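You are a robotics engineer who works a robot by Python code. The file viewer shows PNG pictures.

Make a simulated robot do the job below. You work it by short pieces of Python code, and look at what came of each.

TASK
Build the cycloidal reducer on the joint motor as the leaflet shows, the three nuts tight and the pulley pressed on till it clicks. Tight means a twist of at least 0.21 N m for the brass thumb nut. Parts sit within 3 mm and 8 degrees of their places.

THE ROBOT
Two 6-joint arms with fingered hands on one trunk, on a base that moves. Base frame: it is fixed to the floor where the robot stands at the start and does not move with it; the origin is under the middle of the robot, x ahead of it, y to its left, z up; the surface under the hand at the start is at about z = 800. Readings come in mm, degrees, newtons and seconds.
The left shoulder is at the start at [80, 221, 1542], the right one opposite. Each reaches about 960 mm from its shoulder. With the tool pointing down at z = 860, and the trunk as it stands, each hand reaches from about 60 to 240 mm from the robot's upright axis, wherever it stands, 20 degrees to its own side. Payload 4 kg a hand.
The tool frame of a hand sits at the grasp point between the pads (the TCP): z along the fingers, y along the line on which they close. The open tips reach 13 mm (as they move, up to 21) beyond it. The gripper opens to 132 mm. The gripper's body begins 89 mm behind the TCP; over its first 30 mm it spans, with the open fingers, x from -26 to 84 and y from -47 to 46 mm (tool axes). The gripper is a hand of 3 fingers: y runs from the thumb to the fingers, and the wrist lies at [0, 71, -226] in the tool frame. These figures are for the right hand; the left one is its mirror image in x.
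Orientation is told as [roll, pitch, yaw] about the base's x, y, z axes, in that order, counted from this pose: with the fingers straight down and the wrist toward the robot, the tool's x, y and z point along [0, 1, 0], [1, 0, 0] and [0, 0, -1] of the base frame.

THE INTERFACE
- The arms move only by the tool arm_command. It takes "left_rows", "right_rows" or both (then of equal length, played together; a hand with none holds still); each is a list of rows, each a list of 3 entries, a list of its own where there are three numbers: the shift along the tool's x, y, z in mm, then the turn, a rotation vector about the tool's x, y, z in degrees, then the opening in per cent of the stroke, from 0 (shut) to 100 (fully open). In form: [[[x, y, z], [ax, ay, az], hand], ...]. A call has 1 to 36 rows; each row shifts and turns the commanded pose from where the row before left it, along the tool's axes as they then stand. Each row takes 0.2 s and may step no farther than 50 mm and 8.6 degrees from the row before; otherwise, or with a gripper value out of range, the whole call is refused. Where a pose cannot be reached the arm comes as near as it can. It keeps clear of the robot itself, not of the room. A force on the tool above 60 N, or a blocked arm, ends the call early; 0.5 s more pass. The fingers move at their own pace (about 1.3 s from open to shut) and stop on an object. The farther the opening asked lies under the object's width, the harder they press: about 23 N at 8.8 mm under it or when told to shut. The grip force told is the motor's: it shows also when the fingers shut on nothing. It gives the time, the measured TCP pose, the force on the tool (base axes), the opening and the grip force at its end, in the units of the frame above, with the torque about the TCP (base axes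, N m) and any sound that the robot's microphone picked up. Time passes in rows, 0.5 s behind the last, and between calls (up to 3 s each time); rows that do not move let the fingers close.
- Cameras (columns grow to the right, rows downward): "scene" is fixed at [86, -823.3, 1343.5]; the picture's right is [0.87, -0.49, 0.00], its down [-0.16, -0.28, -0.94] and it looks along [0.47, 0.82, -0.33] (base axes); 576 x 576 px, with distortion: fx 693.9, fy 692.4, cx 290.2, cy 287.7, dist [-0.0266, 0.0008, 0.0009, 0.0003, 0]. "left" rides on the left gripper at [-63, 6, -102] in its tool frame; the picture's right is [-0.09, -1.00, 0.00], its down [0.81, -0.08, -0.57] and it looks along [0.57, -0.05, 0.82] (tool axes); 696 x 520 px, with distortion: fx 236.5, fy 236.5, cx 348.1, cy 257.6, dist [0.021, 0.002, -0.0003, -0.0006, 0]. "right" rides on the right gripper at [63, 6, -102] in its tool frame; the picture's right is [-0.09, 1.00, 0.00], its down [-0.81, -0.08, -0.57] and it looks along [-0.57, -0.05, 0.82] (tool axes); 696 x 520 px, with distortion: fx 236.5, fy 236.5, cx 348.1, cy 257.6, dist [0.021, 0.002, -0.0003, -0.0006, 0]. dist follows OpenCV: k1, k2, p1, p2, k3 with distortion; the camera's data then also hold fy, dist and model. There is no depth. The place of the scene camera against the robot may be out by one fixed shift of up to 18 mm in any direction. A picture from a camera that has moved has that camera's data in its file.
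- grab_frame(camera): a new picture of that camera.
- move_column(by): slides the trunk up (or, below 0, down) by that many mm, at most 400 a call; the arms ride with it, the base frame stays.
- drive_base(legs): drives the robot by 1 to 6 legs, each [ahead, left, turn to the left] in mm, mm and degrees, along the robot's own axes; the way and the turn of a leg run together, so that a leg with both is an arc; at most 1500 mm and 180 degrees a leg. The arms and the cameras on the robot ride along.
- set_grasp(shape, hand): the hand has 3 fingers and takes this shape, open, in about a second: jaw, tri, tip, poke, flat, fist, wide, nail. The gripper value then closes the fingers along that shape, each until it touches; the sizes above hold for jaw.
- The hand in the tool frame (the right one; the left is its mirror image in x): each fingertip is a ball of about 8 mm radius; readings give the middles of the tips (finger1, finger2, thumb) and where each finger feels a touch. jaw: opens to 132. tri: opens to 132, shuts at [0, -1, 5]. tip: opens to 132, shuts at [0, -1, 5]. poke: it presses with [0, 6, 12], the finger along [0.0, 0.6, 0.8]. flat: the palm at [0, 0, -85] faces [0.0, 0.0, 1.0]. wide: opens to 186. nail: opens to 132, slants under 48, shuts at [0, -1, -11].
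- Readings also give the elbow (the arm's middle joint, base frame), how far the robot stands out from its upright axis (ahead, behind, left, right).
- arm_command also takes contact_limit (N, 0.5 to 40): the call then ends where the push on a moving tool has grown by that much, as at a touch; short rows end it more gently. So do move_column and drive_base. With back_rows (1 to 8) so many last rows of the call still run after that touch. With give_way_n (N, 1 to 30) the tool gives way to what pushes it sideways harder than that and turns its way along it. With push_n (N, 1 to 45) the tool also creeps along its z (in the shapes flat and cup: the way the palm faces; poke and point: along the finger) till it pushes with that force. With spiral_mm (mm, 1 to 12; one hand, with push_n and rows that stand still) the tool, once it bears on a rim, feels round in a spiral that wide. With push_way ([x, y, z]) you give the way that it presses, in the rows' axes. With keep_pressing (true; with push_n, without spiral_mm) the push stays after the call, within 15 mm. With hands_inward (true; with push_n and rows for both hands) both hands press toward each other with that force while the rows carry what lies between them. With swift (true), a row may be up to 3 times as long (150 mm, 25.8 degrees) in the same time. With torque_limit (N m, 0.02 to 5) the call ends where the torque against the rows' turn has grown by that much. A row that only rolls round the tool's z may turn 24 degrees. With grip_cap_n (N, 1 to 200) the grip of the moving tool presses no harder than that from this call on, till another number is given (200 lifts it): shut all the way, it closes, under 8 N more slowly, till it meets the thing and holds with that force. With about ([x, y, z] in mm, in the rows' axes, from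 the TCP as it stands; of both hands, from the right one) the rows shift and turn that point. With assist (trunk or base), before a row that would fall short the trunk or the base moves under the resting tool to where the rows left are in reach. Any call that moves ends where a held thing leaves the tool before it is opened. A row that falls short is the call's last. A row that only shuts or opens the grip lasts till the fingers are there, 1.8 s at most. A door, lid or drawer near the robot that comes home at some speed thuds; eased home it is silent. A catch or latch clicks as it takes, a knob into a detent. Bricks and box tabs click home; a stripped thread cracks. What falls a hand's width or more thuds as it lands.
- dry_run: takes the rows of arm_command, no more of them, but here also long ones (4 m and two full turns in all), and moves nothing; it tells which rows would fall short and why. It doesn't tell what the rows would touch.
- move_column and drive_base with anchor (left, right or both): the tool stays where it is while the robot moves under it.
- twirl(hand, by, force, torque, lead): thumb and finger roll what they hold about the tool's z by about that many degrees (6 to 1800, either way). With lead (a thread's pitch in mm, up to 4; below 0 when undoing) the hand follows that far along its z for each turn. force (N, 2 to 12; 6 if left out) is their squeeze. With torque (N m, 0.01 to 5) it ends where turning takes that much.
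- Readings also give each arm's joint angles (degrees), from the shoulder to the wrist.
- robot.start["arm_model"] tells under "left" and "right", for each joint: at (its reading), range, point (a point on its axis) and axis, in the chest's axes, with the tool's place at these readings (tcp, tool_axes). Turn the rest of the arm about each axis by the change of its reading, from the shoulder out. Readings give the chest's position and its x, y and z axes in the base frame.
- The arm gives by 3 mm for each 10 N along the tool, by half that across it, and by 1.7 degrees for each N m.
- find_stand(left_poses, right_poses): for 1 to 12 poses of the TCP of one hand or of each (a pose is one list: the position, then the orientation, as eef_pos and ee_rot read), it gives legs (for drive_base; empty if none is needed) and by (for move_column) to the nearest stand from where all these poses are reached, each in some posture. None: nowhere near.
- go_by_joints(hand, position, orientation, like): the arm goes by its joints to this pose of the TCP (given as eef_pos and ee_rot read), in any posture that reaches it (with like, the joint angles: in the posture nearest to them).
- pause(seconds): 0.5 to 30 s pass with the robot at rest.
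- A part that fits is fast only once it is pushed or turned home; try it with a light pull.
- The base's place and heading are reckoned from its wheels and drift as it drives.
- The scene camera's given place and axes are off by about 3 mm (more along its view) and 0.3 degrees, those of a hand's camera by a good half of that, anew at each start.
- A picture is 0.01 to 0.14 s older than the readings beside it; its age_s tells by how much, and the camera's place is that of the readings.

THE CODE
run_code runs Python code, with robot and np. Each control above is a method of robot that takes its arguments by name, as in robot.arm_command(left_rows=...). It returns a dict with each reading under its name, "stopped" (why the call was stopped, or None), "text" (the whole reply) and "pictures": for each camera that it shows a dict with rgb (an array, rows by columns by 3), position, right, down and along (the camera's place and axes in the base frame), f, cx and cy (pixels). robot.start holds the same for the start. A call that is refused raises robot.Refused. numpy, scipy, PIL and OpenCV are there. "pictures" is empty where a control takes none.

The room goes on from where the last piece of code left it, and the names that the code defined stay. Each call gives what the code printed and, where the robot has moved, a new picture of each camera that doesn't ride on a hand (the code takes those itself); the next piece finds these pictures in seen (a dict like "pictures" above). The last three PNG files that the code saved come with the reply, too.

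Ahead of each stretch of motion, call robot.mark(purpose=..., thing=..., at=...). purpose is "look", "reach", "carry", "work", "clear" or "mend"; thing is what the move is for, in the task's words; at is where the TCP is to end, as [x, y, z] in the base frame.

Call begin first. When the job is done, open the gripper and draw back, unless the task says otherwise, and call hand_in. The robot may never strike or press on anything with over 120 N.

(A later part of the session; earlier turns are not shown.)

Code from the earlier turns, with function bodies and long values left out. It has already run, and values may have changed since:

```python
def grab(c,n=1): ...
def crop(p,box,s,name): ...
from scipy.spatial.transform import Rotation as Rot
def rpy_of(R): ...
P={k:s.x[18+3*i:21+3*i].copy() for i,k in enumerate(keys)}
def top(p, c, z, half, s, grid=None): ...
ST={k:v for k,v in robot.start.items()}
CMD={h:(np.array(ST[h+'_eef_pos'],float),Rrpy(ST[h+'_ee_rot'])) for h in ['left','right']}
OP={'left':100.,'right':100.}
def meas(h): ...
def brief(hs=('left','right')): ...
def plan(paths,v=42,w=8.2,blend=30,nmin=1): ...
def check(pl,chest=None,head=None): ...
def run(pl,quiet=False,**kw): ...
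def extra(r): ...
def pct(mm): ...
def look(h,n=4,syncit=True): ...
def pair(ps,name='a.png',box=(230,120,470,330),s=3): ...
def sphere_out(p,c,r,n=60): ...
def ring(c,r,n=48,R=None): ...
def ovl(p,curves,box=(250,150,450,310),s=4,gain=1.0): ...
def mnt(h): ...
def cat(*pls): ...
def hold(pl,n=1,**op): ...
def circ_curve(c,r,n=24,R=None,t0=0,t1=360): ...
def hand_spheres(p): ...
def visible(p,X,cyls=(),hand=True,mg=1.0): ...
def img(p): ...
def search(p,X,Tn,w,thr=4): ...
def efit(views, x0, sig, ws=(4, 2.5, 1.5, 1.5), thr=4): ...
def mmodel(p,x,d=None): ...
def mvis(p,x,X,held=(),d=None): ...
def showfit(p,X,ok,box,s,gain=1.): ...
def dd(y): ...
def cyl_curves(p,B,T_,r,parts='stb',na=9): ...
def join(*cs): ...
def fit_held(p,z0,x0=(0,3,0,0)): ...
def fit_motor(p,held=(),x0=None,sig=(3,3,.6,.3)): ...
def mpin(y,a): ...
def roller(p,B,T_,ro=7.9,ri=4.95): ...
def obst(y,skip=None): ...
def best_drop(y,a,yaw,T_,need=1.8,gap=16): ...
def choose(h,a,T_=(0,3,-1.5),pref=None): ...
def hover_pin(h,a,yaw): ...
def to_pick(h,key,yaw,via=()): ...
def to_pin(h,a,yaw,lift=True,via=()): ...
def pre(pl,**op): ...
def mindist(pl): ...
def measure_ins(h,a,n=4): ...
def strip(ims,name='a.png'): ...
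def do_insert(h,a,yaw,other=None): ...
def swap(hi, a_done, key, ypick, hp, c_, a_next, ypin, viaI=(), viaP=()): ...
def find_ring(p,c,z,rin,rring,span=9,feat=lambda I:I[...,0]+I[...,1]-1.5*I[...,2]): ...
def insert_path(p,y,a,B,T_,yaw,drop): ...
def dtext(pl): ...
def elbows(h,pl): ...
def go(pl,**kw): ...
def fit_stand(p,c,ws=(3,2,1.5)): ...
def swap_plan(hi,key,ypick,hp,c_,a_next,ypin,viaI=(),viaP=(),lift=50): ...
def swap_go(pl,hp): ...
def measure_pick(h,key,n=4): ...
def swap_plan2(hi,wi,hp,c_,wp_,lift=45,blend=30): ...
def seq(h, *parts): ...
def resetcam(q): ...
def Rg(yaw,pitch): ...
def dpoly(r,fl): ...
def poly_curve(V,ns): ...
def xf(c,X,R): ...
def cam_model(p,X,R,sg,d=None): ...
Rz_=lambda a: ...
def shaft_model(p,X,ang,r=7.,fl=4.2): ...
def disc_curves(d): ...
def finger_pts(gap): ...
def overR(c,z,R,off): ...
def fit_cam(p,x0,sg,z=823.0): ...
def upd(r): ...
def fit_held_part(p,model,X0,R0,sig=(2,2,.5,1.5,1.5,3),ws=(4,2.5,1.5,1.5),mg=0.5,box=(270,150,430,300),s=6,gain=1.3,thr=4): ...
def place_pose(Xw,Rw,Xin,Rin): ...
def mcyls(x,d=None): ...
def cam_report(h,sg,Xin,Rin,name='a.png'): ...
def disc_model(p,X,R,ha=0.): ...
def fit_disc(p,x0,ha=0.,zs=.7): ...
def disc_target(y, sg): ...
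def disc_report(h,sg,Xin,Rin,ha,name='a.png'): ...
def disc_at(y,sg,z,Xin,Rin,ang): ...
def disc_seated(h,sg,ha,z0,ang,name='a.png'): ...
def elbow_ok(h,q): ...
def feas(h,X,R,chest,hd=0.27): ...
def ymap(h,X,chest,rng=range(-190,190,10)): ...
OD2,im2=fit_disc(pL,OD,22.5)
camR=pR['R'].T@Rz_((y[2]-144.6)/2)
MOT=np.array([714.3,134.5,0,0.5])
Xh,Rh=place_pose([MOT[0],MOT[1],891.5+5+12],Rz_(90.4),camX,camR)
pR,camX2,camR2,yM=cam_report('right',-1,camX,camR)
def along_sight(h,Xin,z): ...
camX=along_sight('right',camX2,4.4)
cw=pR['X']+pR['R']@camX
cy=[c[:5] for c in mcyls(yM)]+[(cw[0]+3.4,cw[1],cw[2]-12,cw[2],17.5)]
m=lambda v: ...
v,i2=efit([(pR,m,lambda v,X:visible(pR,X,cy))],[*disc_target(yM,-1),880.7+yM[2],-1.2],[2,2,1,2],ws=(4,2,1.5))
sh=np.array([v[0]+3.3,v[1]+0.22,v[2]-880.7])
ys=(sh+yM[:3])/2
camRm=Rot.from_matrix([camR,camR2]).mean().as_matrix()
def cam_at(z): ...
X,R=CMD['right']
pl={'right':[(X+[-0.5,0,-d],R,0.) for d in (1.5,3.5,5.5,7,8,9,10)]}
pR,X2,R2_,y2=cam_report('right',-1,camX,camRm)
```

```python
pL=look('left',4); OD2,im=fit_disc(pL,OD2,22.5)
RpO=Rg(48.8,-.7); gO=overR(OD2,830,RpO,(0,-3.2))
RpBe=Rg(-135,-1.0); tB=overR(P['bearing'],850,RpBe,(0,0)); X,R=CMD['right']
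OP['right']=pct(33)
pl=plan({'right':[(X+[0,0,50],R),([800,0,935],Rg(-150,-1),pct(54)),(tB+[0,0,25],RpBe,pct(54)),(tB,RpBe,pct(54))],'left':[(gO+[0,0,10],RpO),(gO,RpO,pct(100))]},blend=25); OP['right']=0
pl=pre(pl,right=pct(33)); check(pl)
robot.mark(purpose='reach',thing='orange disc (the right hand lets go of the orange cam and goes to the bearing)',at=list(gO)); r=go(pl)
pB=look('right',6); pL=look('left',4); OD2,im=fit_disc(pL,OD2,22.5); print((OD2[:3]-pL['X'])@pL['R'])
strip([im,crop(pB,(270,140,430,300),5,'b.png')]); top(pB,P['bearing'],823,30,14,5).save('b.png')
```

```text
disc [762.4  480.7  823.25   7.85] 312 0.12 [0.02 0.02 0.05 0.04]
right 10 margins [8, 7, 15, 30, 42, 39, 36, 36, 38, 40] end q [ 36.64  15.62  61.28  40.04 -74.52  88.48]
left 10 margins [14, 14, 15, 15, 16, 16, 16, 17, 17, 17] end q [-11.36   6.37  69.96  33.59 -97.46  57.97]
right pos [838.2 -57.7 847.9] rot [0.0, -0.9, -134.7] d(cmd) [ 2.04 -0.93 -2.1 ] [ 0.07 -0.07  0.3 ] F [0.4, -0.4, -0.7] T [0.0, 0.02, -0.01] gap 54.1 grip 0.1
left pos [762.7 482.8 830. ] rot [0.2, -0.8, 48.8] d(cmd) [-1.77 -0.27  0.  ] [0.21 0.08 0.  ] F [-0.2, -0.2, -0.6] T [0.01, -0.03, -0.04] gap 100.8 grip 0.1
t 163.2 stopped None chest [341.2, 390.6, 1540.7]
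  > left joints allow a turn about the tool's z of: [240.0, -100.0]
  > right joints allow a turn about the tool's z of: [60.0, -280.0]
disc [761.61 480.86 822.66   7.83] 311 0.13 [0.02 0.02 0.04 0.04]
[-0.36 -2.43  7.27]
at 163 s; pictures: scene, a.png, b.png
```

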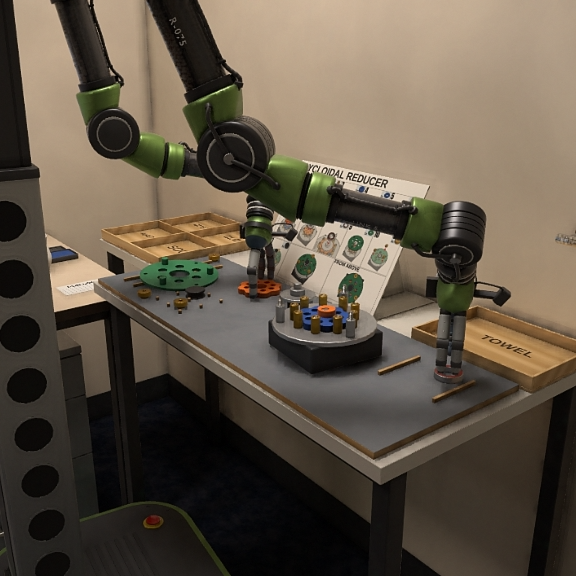

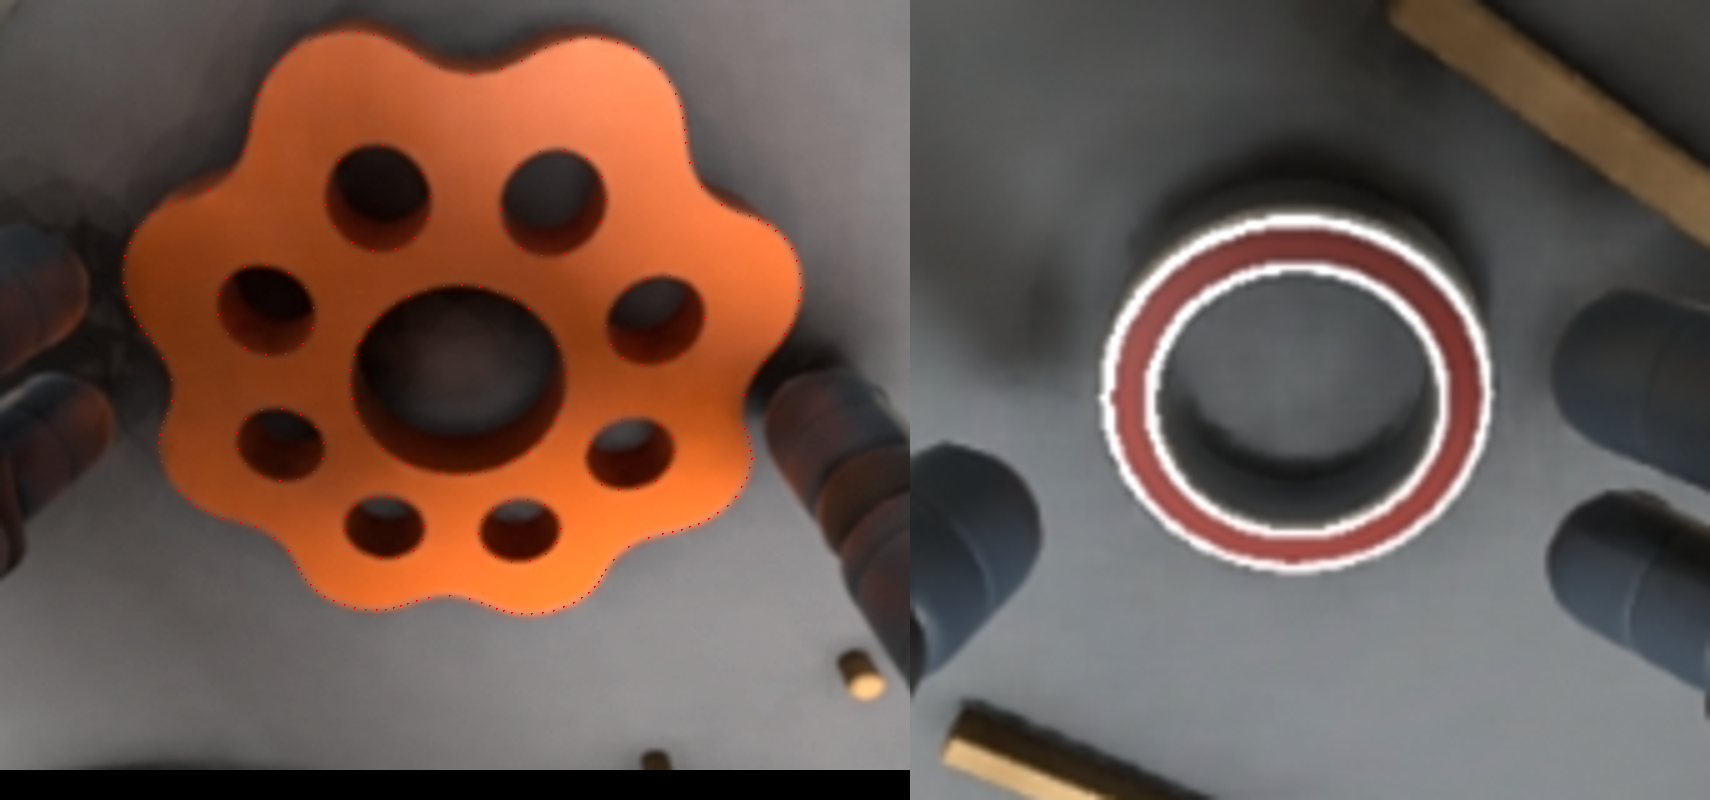

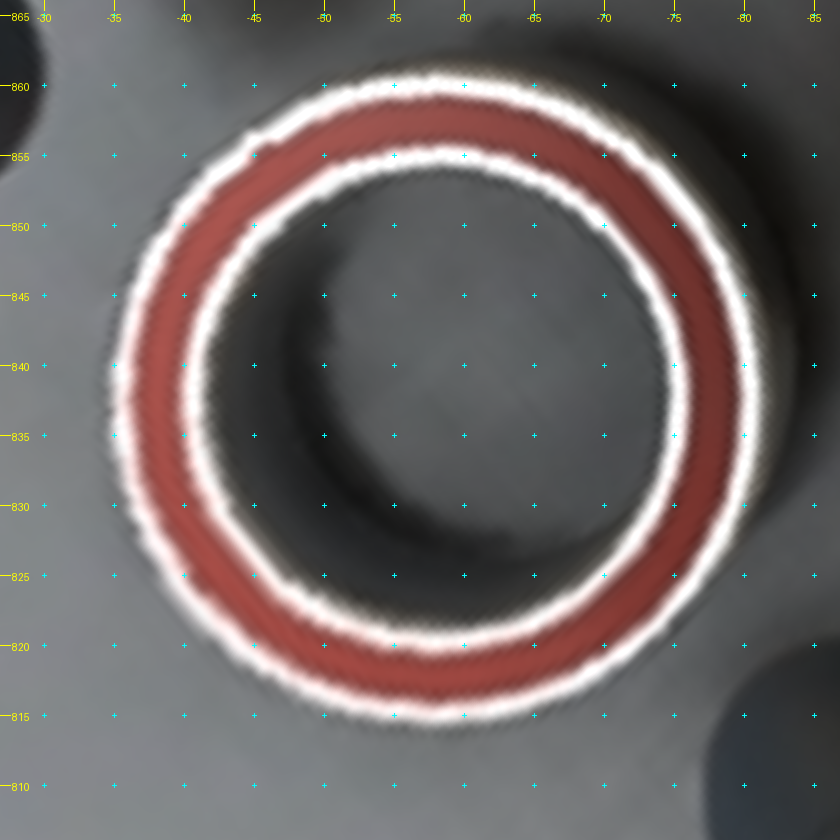

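```python
g=overR(OD2,827.5,RpO,(0,-3.0))
pl={'left':[(g-[0,0,d],RpO,OP['left']) for d in (0,1,2,3,4,5)]}
robot.mark(purpose='reach',thing='orange disc (grip)',at=list(g)); r=go(pl,contact_limit=3)
X,R=CMD['left']; r=run({'left':[(X,R,OP['left']),(X,R,0.)]},push_n=2,grip_cap_n=10); print(ST['left_fingertips'],ST.get('left_touch'))
pL=look('left',6); OD3,im=fit_disc(pL,OD2,22.5); im.save('b.png'); dX=pL['R'].T@(OD3[:3]-pL['X']); dR=pL['R'].T@Rz_(OD3[3]); print(dX,pL['X'])
assert len(ST.get('left_touch',[]))==3 and dX[2]<3.8
X,R=CMD['left']; Xh,Rh=place_pose([*disc_target(MOT,1),917],Rz_(22.6),dX,dR); print(Xh,rpy_of(Rh))
pl=seq('left',('path',[(X+[0,0,25],R),([750,450,915],Rg(55,-.7)),([725,230,950],Rh),(Xh+[0,0,28],Rh),(Xh,Rh)],dict(v=32,blend=30)))
pl['left'].insert(0,(X+[0,0,5],R,0.)); check(pl)
robot.mark(purpose='carry',thing='orange disc onto the orange cam',at=list(Xh)); r=go(pl)
pD,dX2,dR2,yM=disc_report('left',1,dX,dR,22.5)
```

```text
left pos [763.9 481.4 825.3] rot [-0.4, -0.4, 48.9] d(cmd) [0. 0. 0.] [0. 0. 0.] F [0.5, 0.0, -0.4] T [0.0, -0.01, 0.0] gap 98.8 grip 0.1
t 164.9 stopped stopped in row 6 (left hand): the force on the tool changed by as much as was asked; the commanded pose now lies on the row's line, as far along as the tool got chest [341.6, 390.4, 1540.6]
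  > left joints allow a turn about the tool's z of: [240.0, -100.0]
  > stopped in row 6 (left hand): the force on the tool changed by as much as was asked; the commanded pose now lies on the row's line, as far along as the tool got
left pos [763.4 481.3 825.4] rot [-0.4, -0.4, 48.9] d(cmd) [0. 0. 0.] [0. 0. 0.] F [0.5, -0.7, 2.1] T [0.06, -0.04, -0.05] gap 84.3 grip 10.6
t 166.5 stopped None chest [341.0, 390.1, 1540.7]
[[-11.3, 52.1, 4.4], [12.3, 49.9, 5.6], [-0.4, -51.0, 4.4]] [[-10.0, 45.8, 5.7], [13.9, 47.1, 7.9], [0.7, -45.5, 4.8]]
disc [760.81 481.7  822.83   6.13] 295 0.13 [0.02 0.02 0.04 0.04]
[ 2.22 -1.36  2.58] [763.35 481.26 825.43]
[720.31 134.83 919.6 ] [-0.38 -0.42 65.25]
left 16 margins [17, 15, 13, 12, 13, 16, 19, 22, 25, 28, 31, 34, 37, 40, 44, 46] end q [-51.45  25.16  58.87  37.85 -68.62 106.94]
left pos [721.7 136.9 917.7] rot [-0.3, -0.8, 65.4] d(cmd) [ 1.39  2.07 -1.9 ] [ 0.38 -0.08  0.15] F [-0.7, -0.7, -0.9] T [-0.01, 0.01, -0.01] gap 83.8 grip 9.9
t 170.3 stopped None chest [342.0, 388.3, 1540.8]
  > left joints allow a turn about the tool's z of: [60.0, -50.0]
in hand: change [ 0.16  0.09  0.22 -0.35 -0.13  0.09] n 290 0.14 sd [0.03 0.02 0.06 0.09 0.09 0.05]
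left motor [714.14 134.84   0.96   0.66] n 214 0.29 [0.02 0.03 0.1  0.02]
disc [718.91 135.91 914.42] foot z 901.4572074456488 offset [1.32 1.03] rpy [-0.02 -0.32 22.88]
at 170 s; pictures: scene, b.png, a.png
```

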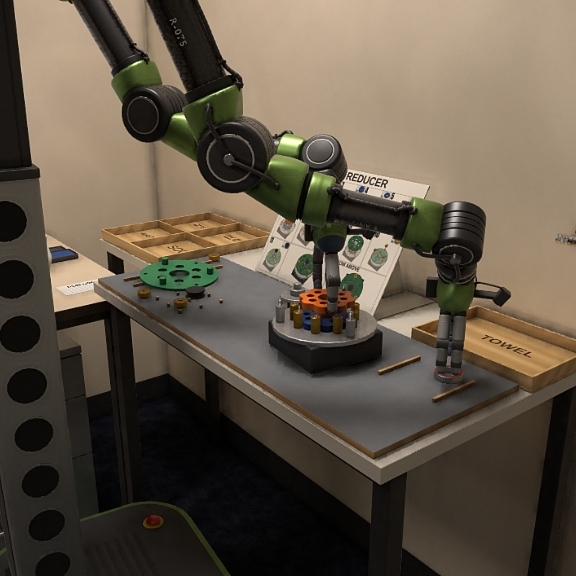

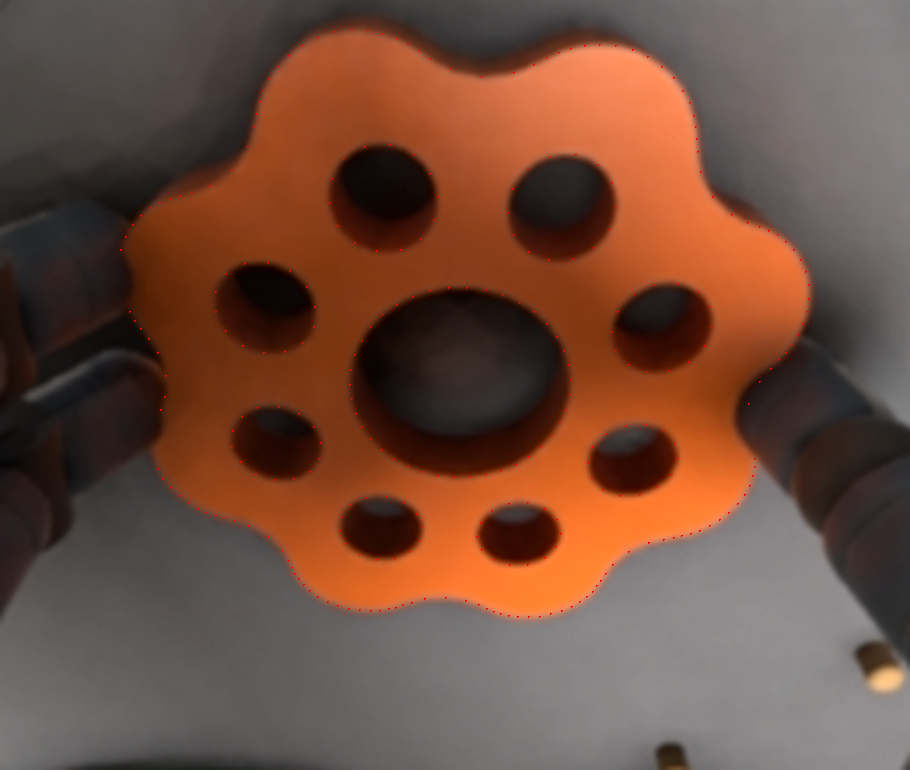

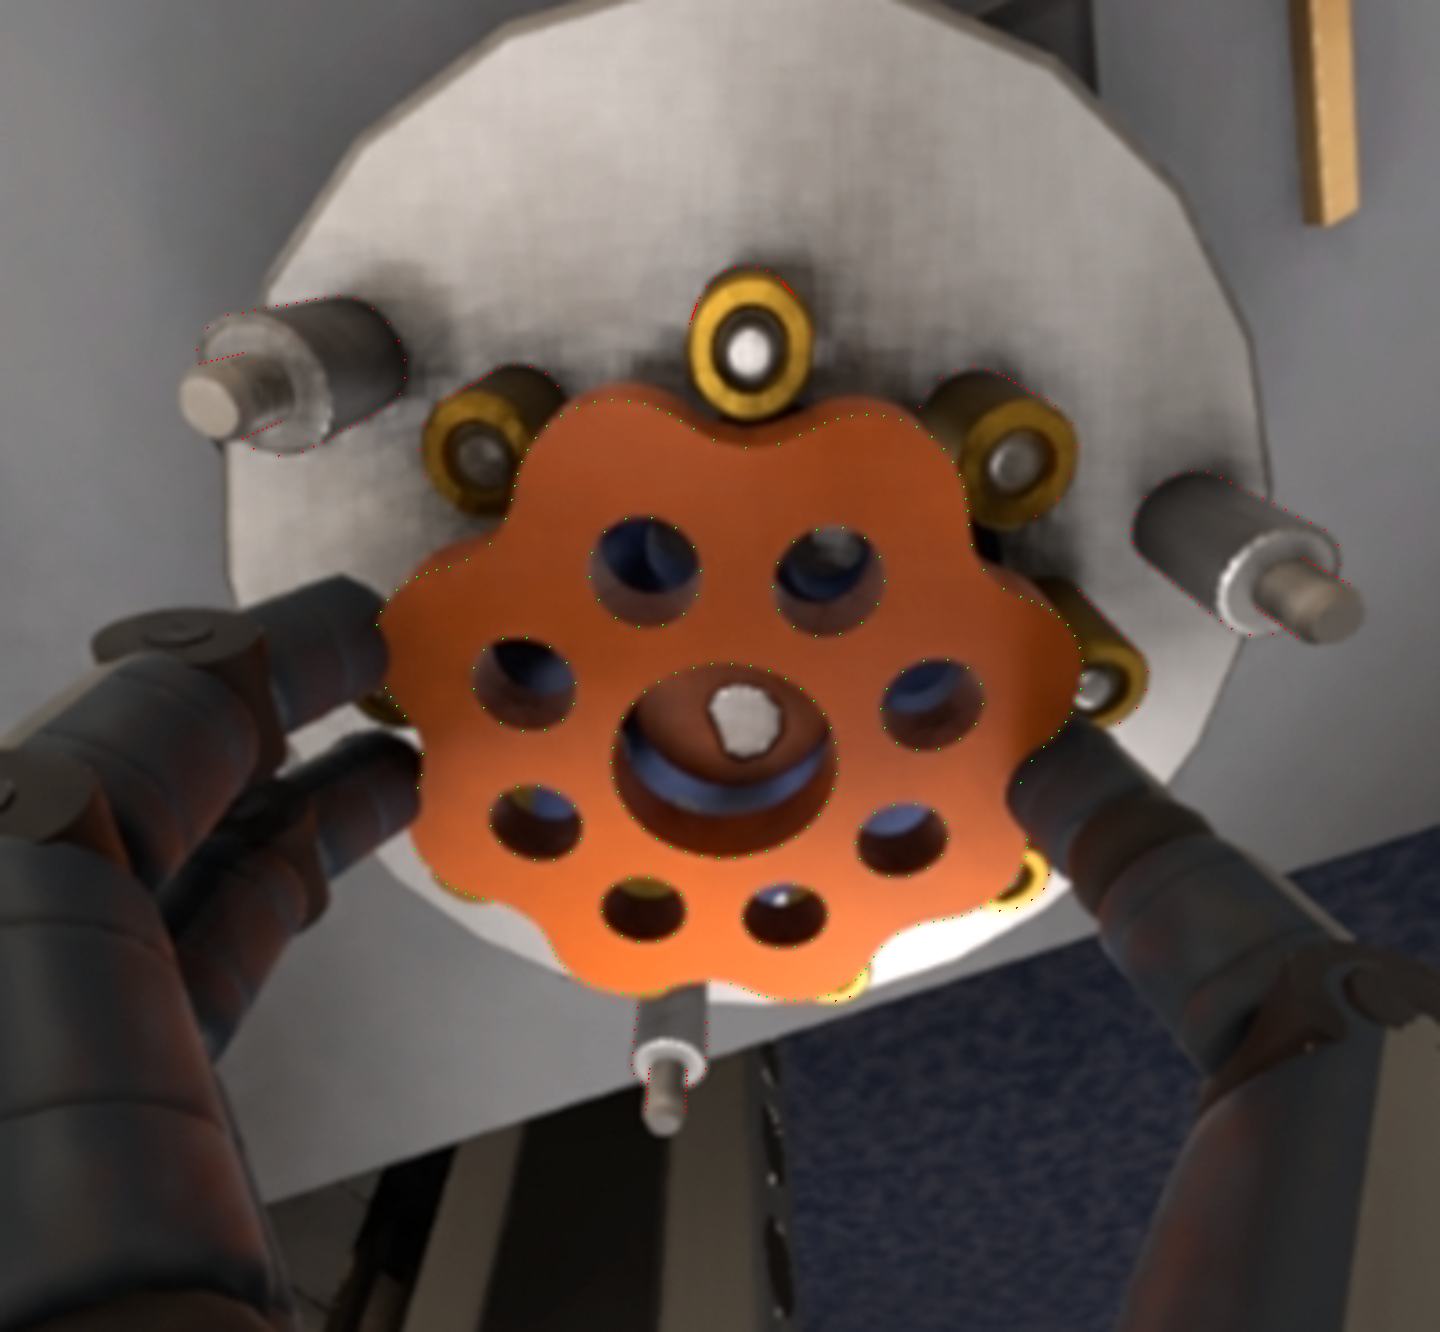

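```python
X,R=CMD['left']; cw=pD['X']+pD['R']@dX2; dv=np.r_[disc_target(yM,1)-cw[:2],898.9-(cw[2]-12-yM[2])]; print(dv)
pl={'left':[(X+dv*[1,1,.4],R,0.),(X+dv,R,0.)]}
r=go(pl,grip_cap_n=5)
pD,dX3,dR3,yM=disc_report('left',1,dX2,dR2,22.5)
```

```text
[-1.32 -1.03 -2.56]
left pos [720.8 135.3 913.6] rot [-0.3, -0.8, 65.4] d(cmd) [ 0.55  0.28 -1.09] [-0.   -0.04 -0.05] F [0.2, 0.4, 0.2] T [-0.01, -0.03, 0.03] gap 85.5 grip 4.6
t 172.1 stopped None chest [342.0, 387.9, 1540.8]
  > left joints allow a turn about the tool's z of: [60.0, -50.0]
in hand: change [-0.09 -0.56  0.24  0.91  0.46 -0.01] n 296 0.13 sd [0.03 0.02 0.06 0.09 0.09 0.05]
left motor [713.86 135.18  -0.8    0.63] n 223 0.3 [0.02 0.03 0.09 0.02]
disc [718.17 135.02 910.27] foot z 899.0680611928019 offset [ 0.85 -0.2 ] rpy [ 0.91  0.12 22.86]
at 172 s; pictures: scene, a.png
```

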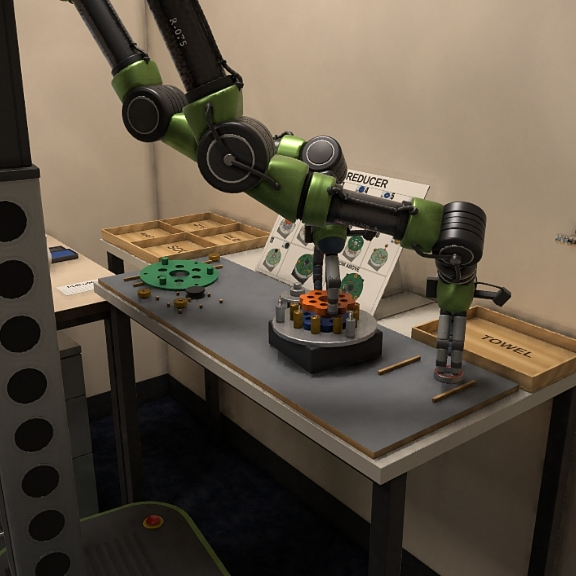

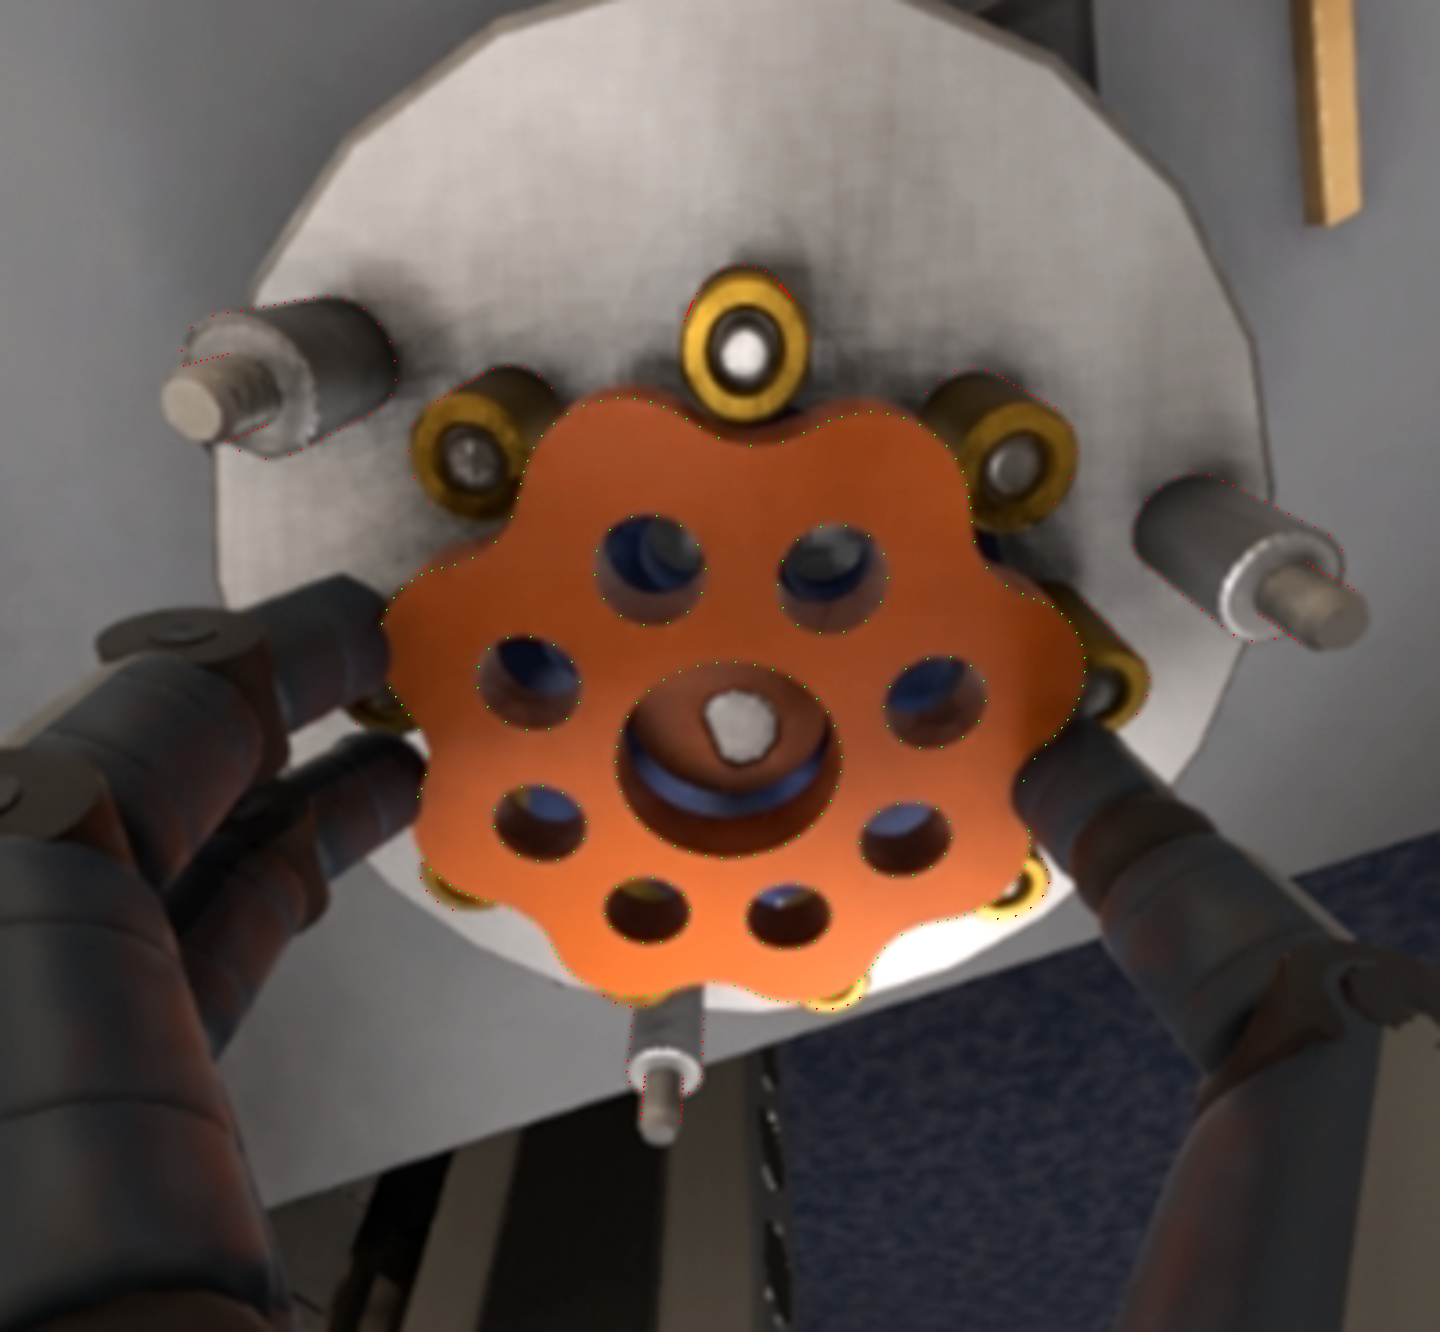

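```python
X,R=CMD['left']; r=go({'left':[(X+[-0.85,0.2,-0.6],R,0.)]})
pD,dX3,dR3,yM=disc_report('left',1,dX3,dR3,22.5)
off=(pD['X']+pD['R']@dX3)[:2]-disc_target(yM,1)
if np.linalg.norm(off)<0.45:
    X,R=CMD['left']; robot.mark(purpose='clear',thing='orange disc (let it slide down)',at=list(X))
    r=run({'left':[(X,R,pct(98))]}); extra(r)
    pD,yM,v=disc_seated('left',1,22.5,892.2,22.8)
    S4=grab('scene',8); crop(S4,(275,275,365,345),12,'b.png')
```

```text
left pos [716.9 134.2 914.6] rot [-0.3, -0.7, 65.5] d(cmd) [-3.23 -1.7   1.85] [-0.11  0.01  0.07] F [-0.1, 0.0, -0.6] T [-0.05, -0.04, -0.02] gap 85.5 grip 5.4
t 173.2 stopped None chest [342.0, 388.0, 1540.8]
  > left joints allow a turn about the tool's z of: [60.0, -50.0]
in hand: change [ 0.03 -0.02  0.05  0.03  0.06 -0.03] n 296 0.13 sd [0.03 0.02 0.06 0.09 0.09 0.05]
left motor [713.39 134.57   0.66   0.65] n 229 0.35 [0.02 0.03 0.09 0.02]
disc [714.78 134.51 911.55] foot z 898.887827084595 offset [-2.06 -0.1 ] rpy [ 0.83  0.19 22.88]
at 173 s; pictures: scene, a.png
```

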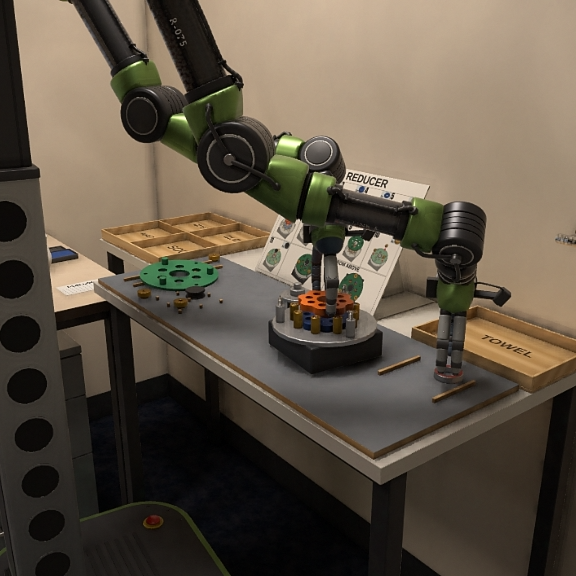

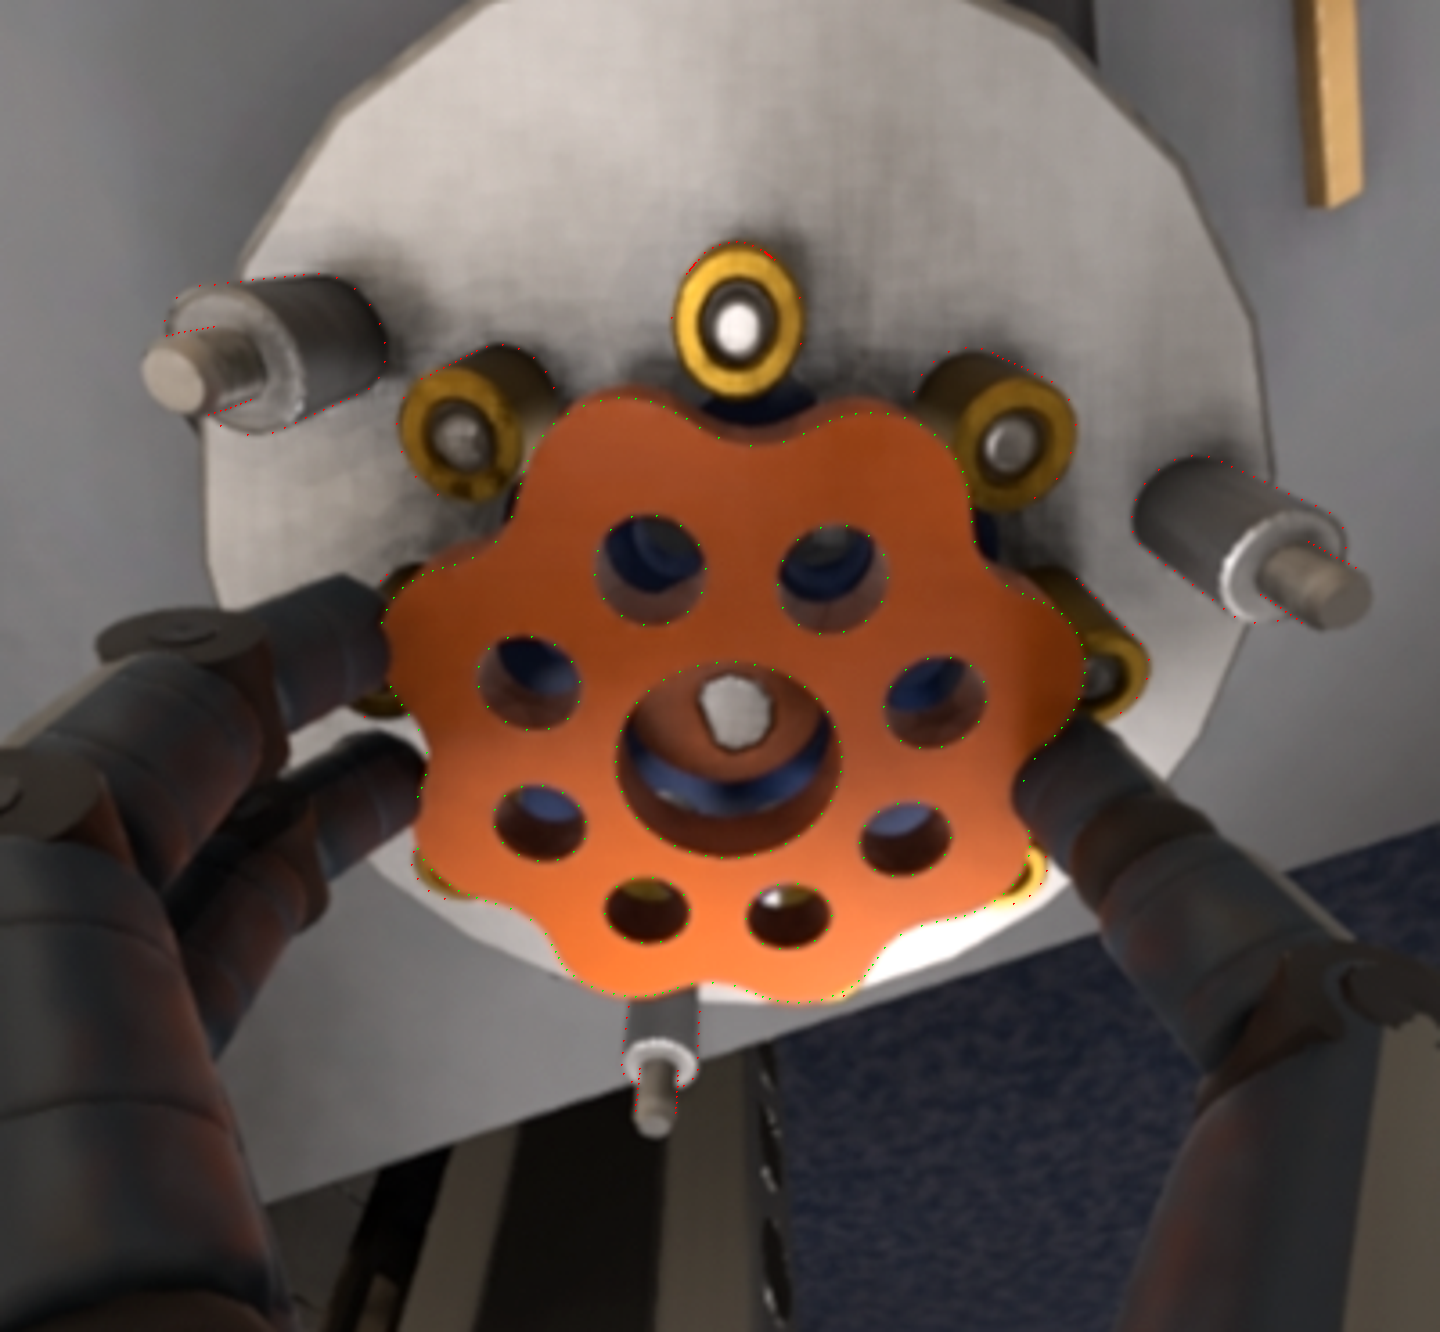

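```python
pD,dX3,dR3,yM=disc_report('left',1,dX3,dR3,22.5)
brief()
print(CMD['left'][0], meas('left')[0])
```

```text
in hand: change [-0.01  0.   -0.01  0.   -0.01 -0.  ] n 295 0.13 sd [0.03 0.02 0.06 0.09 0.09 0.05]
left motor [713.39 134.58   0.64   0.66] n 231 0.27 [0.02 0.03 0.09 0.02]
disc [714.79 134.51 911.56] foot z 898.9180450742635 offset [-2.05 -0.11] rpy [ 0.83  0.18 22.88]
left pos [716.9 134.2 914.6] rot [-0.3, -0.7, 65.5] d(cmd) [-0.73 -1.   -0.07] [-0.01  0.04  0.02] F [-0.1, 0.0, -0.6] T [-0.05, -0.04, -0.02] gap 85.5 grip 5.4
right pos [838.3 -58.  847.6] rot [0.0, -1.0, -134.7] d(cmd) [ 0.74 -0.4  -0.51] [-0.03  0.03  0.08] F [0.0, -0.7, -0.1] T [-0.02, 0.02, -0.01] gap 54.1 grip 0.2
t 173.2 stopped None chest [342.0, 388.0, 1540.8]
[717.63 135.2  914.67] [716.9 134.2 914.6]
at 173 s; pictures: a.png
```

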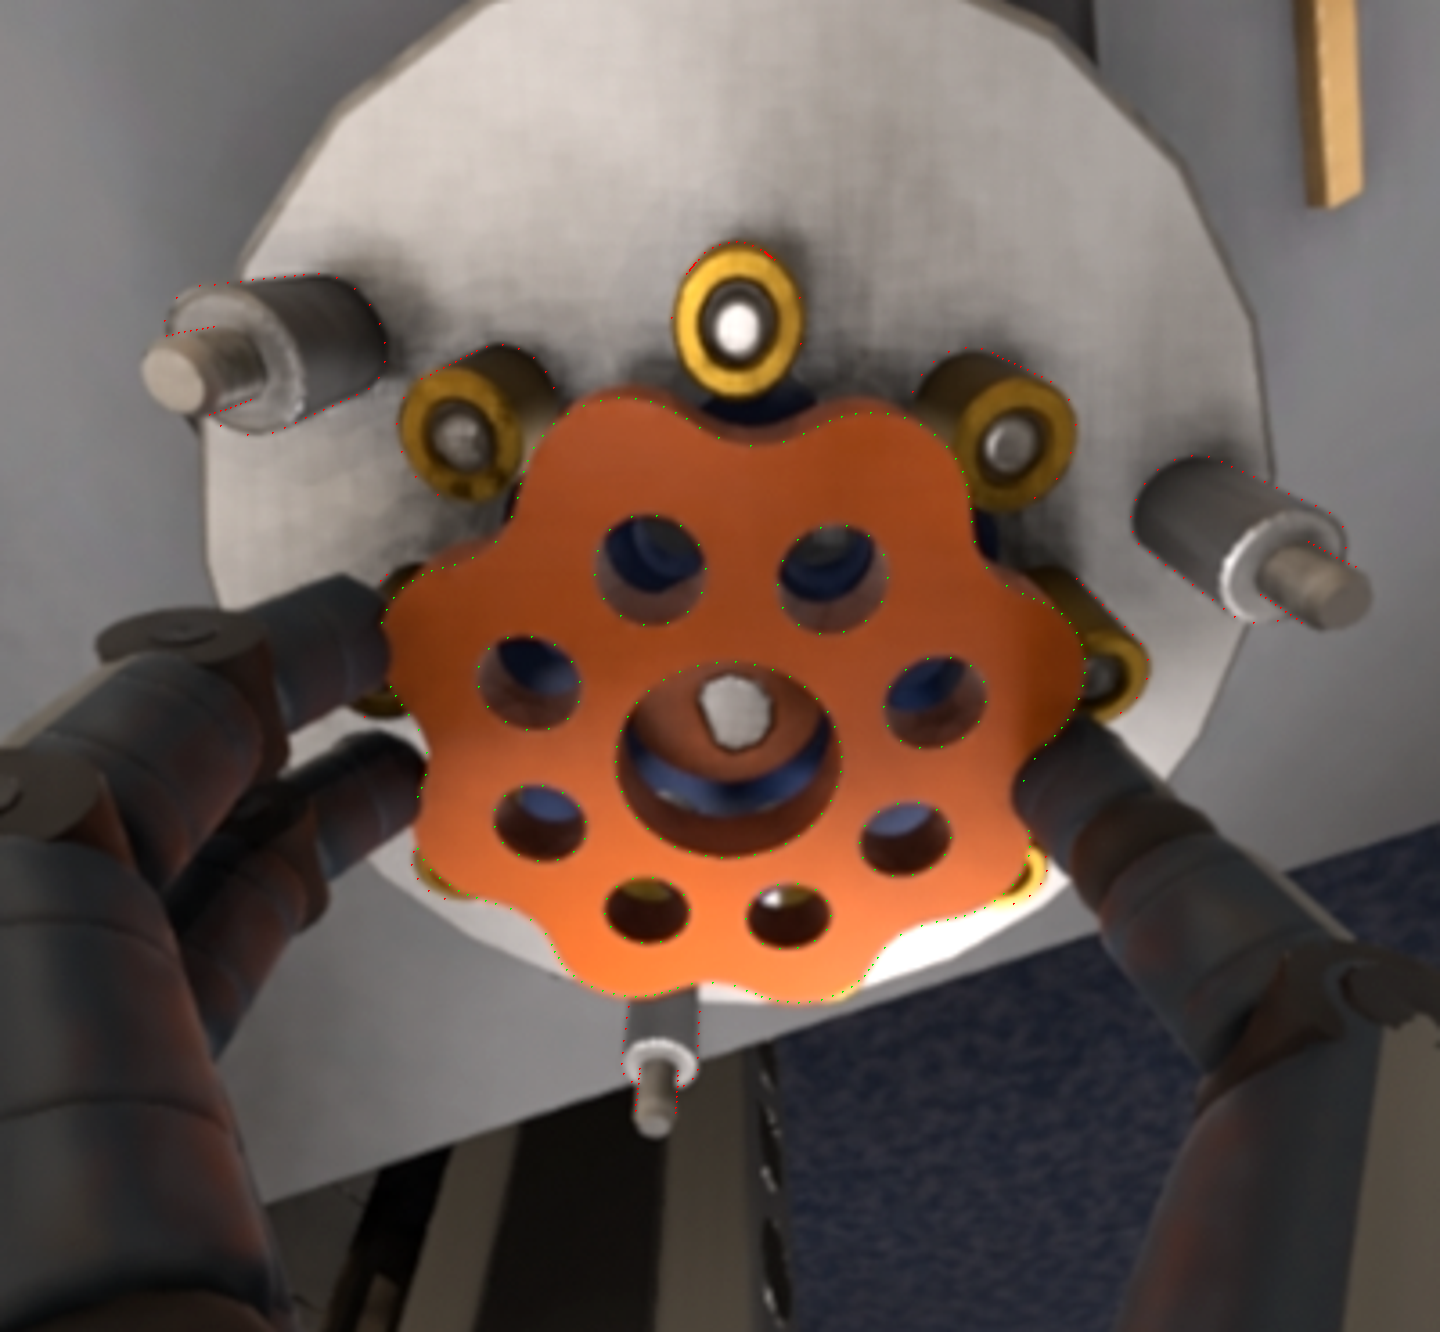

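```python
X,R=CMD['left']
robot.mark(purpose='carry',thing='orange disc',at=[float(X[0]+2),float(X[1]),float(X[2])])
d=np.array([1.9,0.1,0.0])
run({'left':[(X+d*k/3,R,0.) for k in (1,2,3)]})
pD,dX3,dR3,yM=disc_report('left',1,dX3,dR3,22.5)
```

```text
left pos [720.2 135.6 914.6] rot [-0.3, -0.7, 65.5] d(cmd) [ 0.67  0.3  -0.07] [-0.01  0.04  0.02] F [0.0, -0.1, -0.8] T [-0.03, 0.02, 0.01] gap 85.5 grip 4.4
t 174.2 stopped None chest [342.0, 387.9, 1540.7]
in hand: change [ 0.01 -0.01  0.02 -0.01  0.02  0.06] n 294 0.12 sd [0.03 0.02 0.06 0.09 0.09 0.05]
left motor [713.81 135.34   0.36   0.63] n 222 0.28 [0.02 0.03 0.09 0.02]
disc [717.66 135.19 912.  ] foot z 899.6360009512936 offset [ 0.4  -0.19] rpy [ 0.86  0.23 22.89]
at 174 s; pictures: scene, a.png
```

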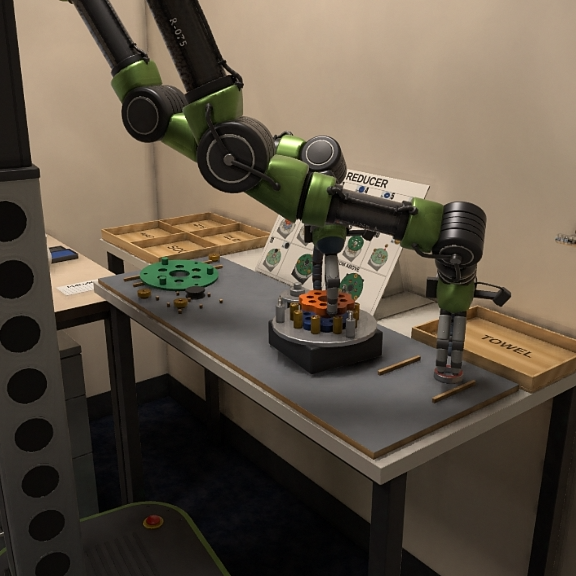

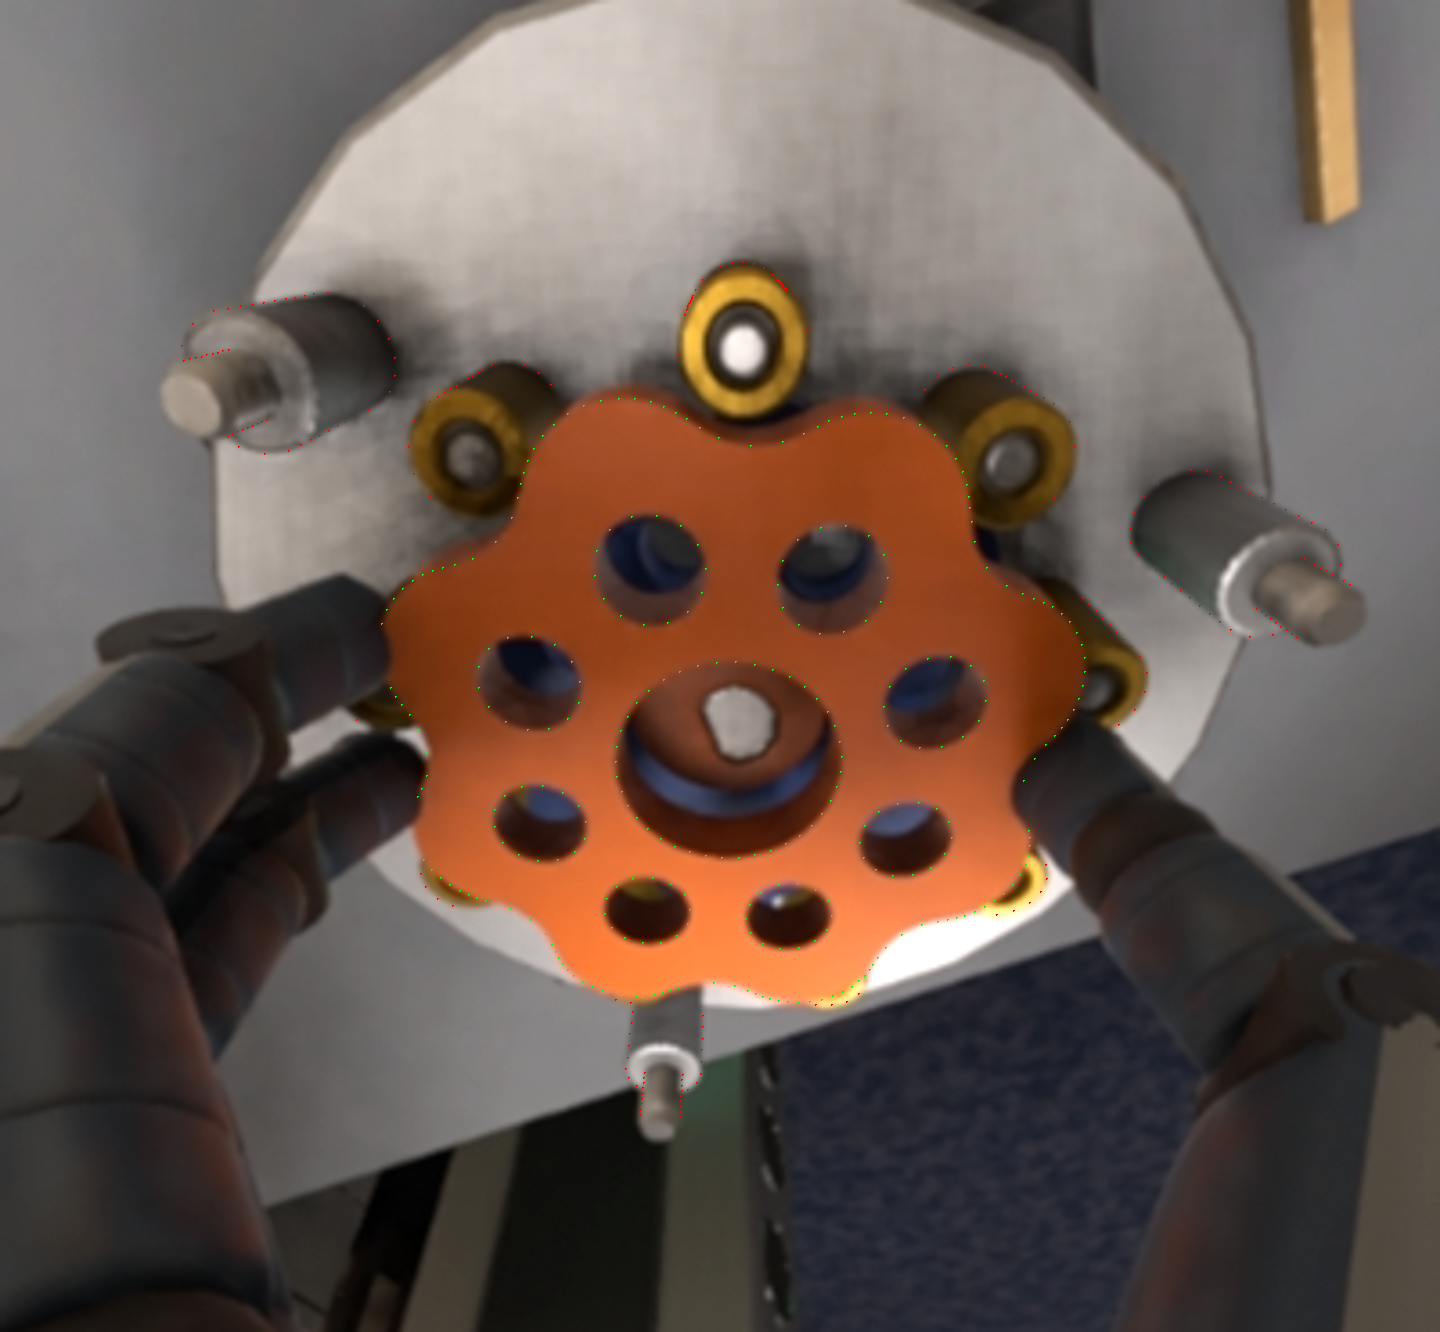

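```python
X,R=CMD['left']
robot.mark(purpose='clear',thing='orange disc',at=[float(v) for v in X])
r=run({'left':[(X,R,pct(98))]}); extra(r)
pD,yM,vD=disc_seated('left',1,22.5,892.2,22.8)
```

```text
left pos [719.6 136.1 915.3] rot [-0.4, -0.8, 65.5] d(cmd) [-0.92  0.22  0.18] [ 0.01 -0.13  0.05] F [-0.4, -0.7, 0.1] T [0.06, -0.02, 0.0] gap 97.4 grip 0.1
t 175.2 stopped None chest [341.9, 388.0, 1540.8]
  > left joints allow a turn about the tool's z of: [60.0, -50.0]
left motor [714.11 135.09  -0.05   0.66] n 349 0.28 [0.02 0.02 0.07 0.02]
disc [717.54 134.84 892.71  23.22  -0.04  -0.13] top z 892.7575511265006 offset [-0.02 -0.29] 298 0.18
at 175 s; pictures: scene, a.png
```

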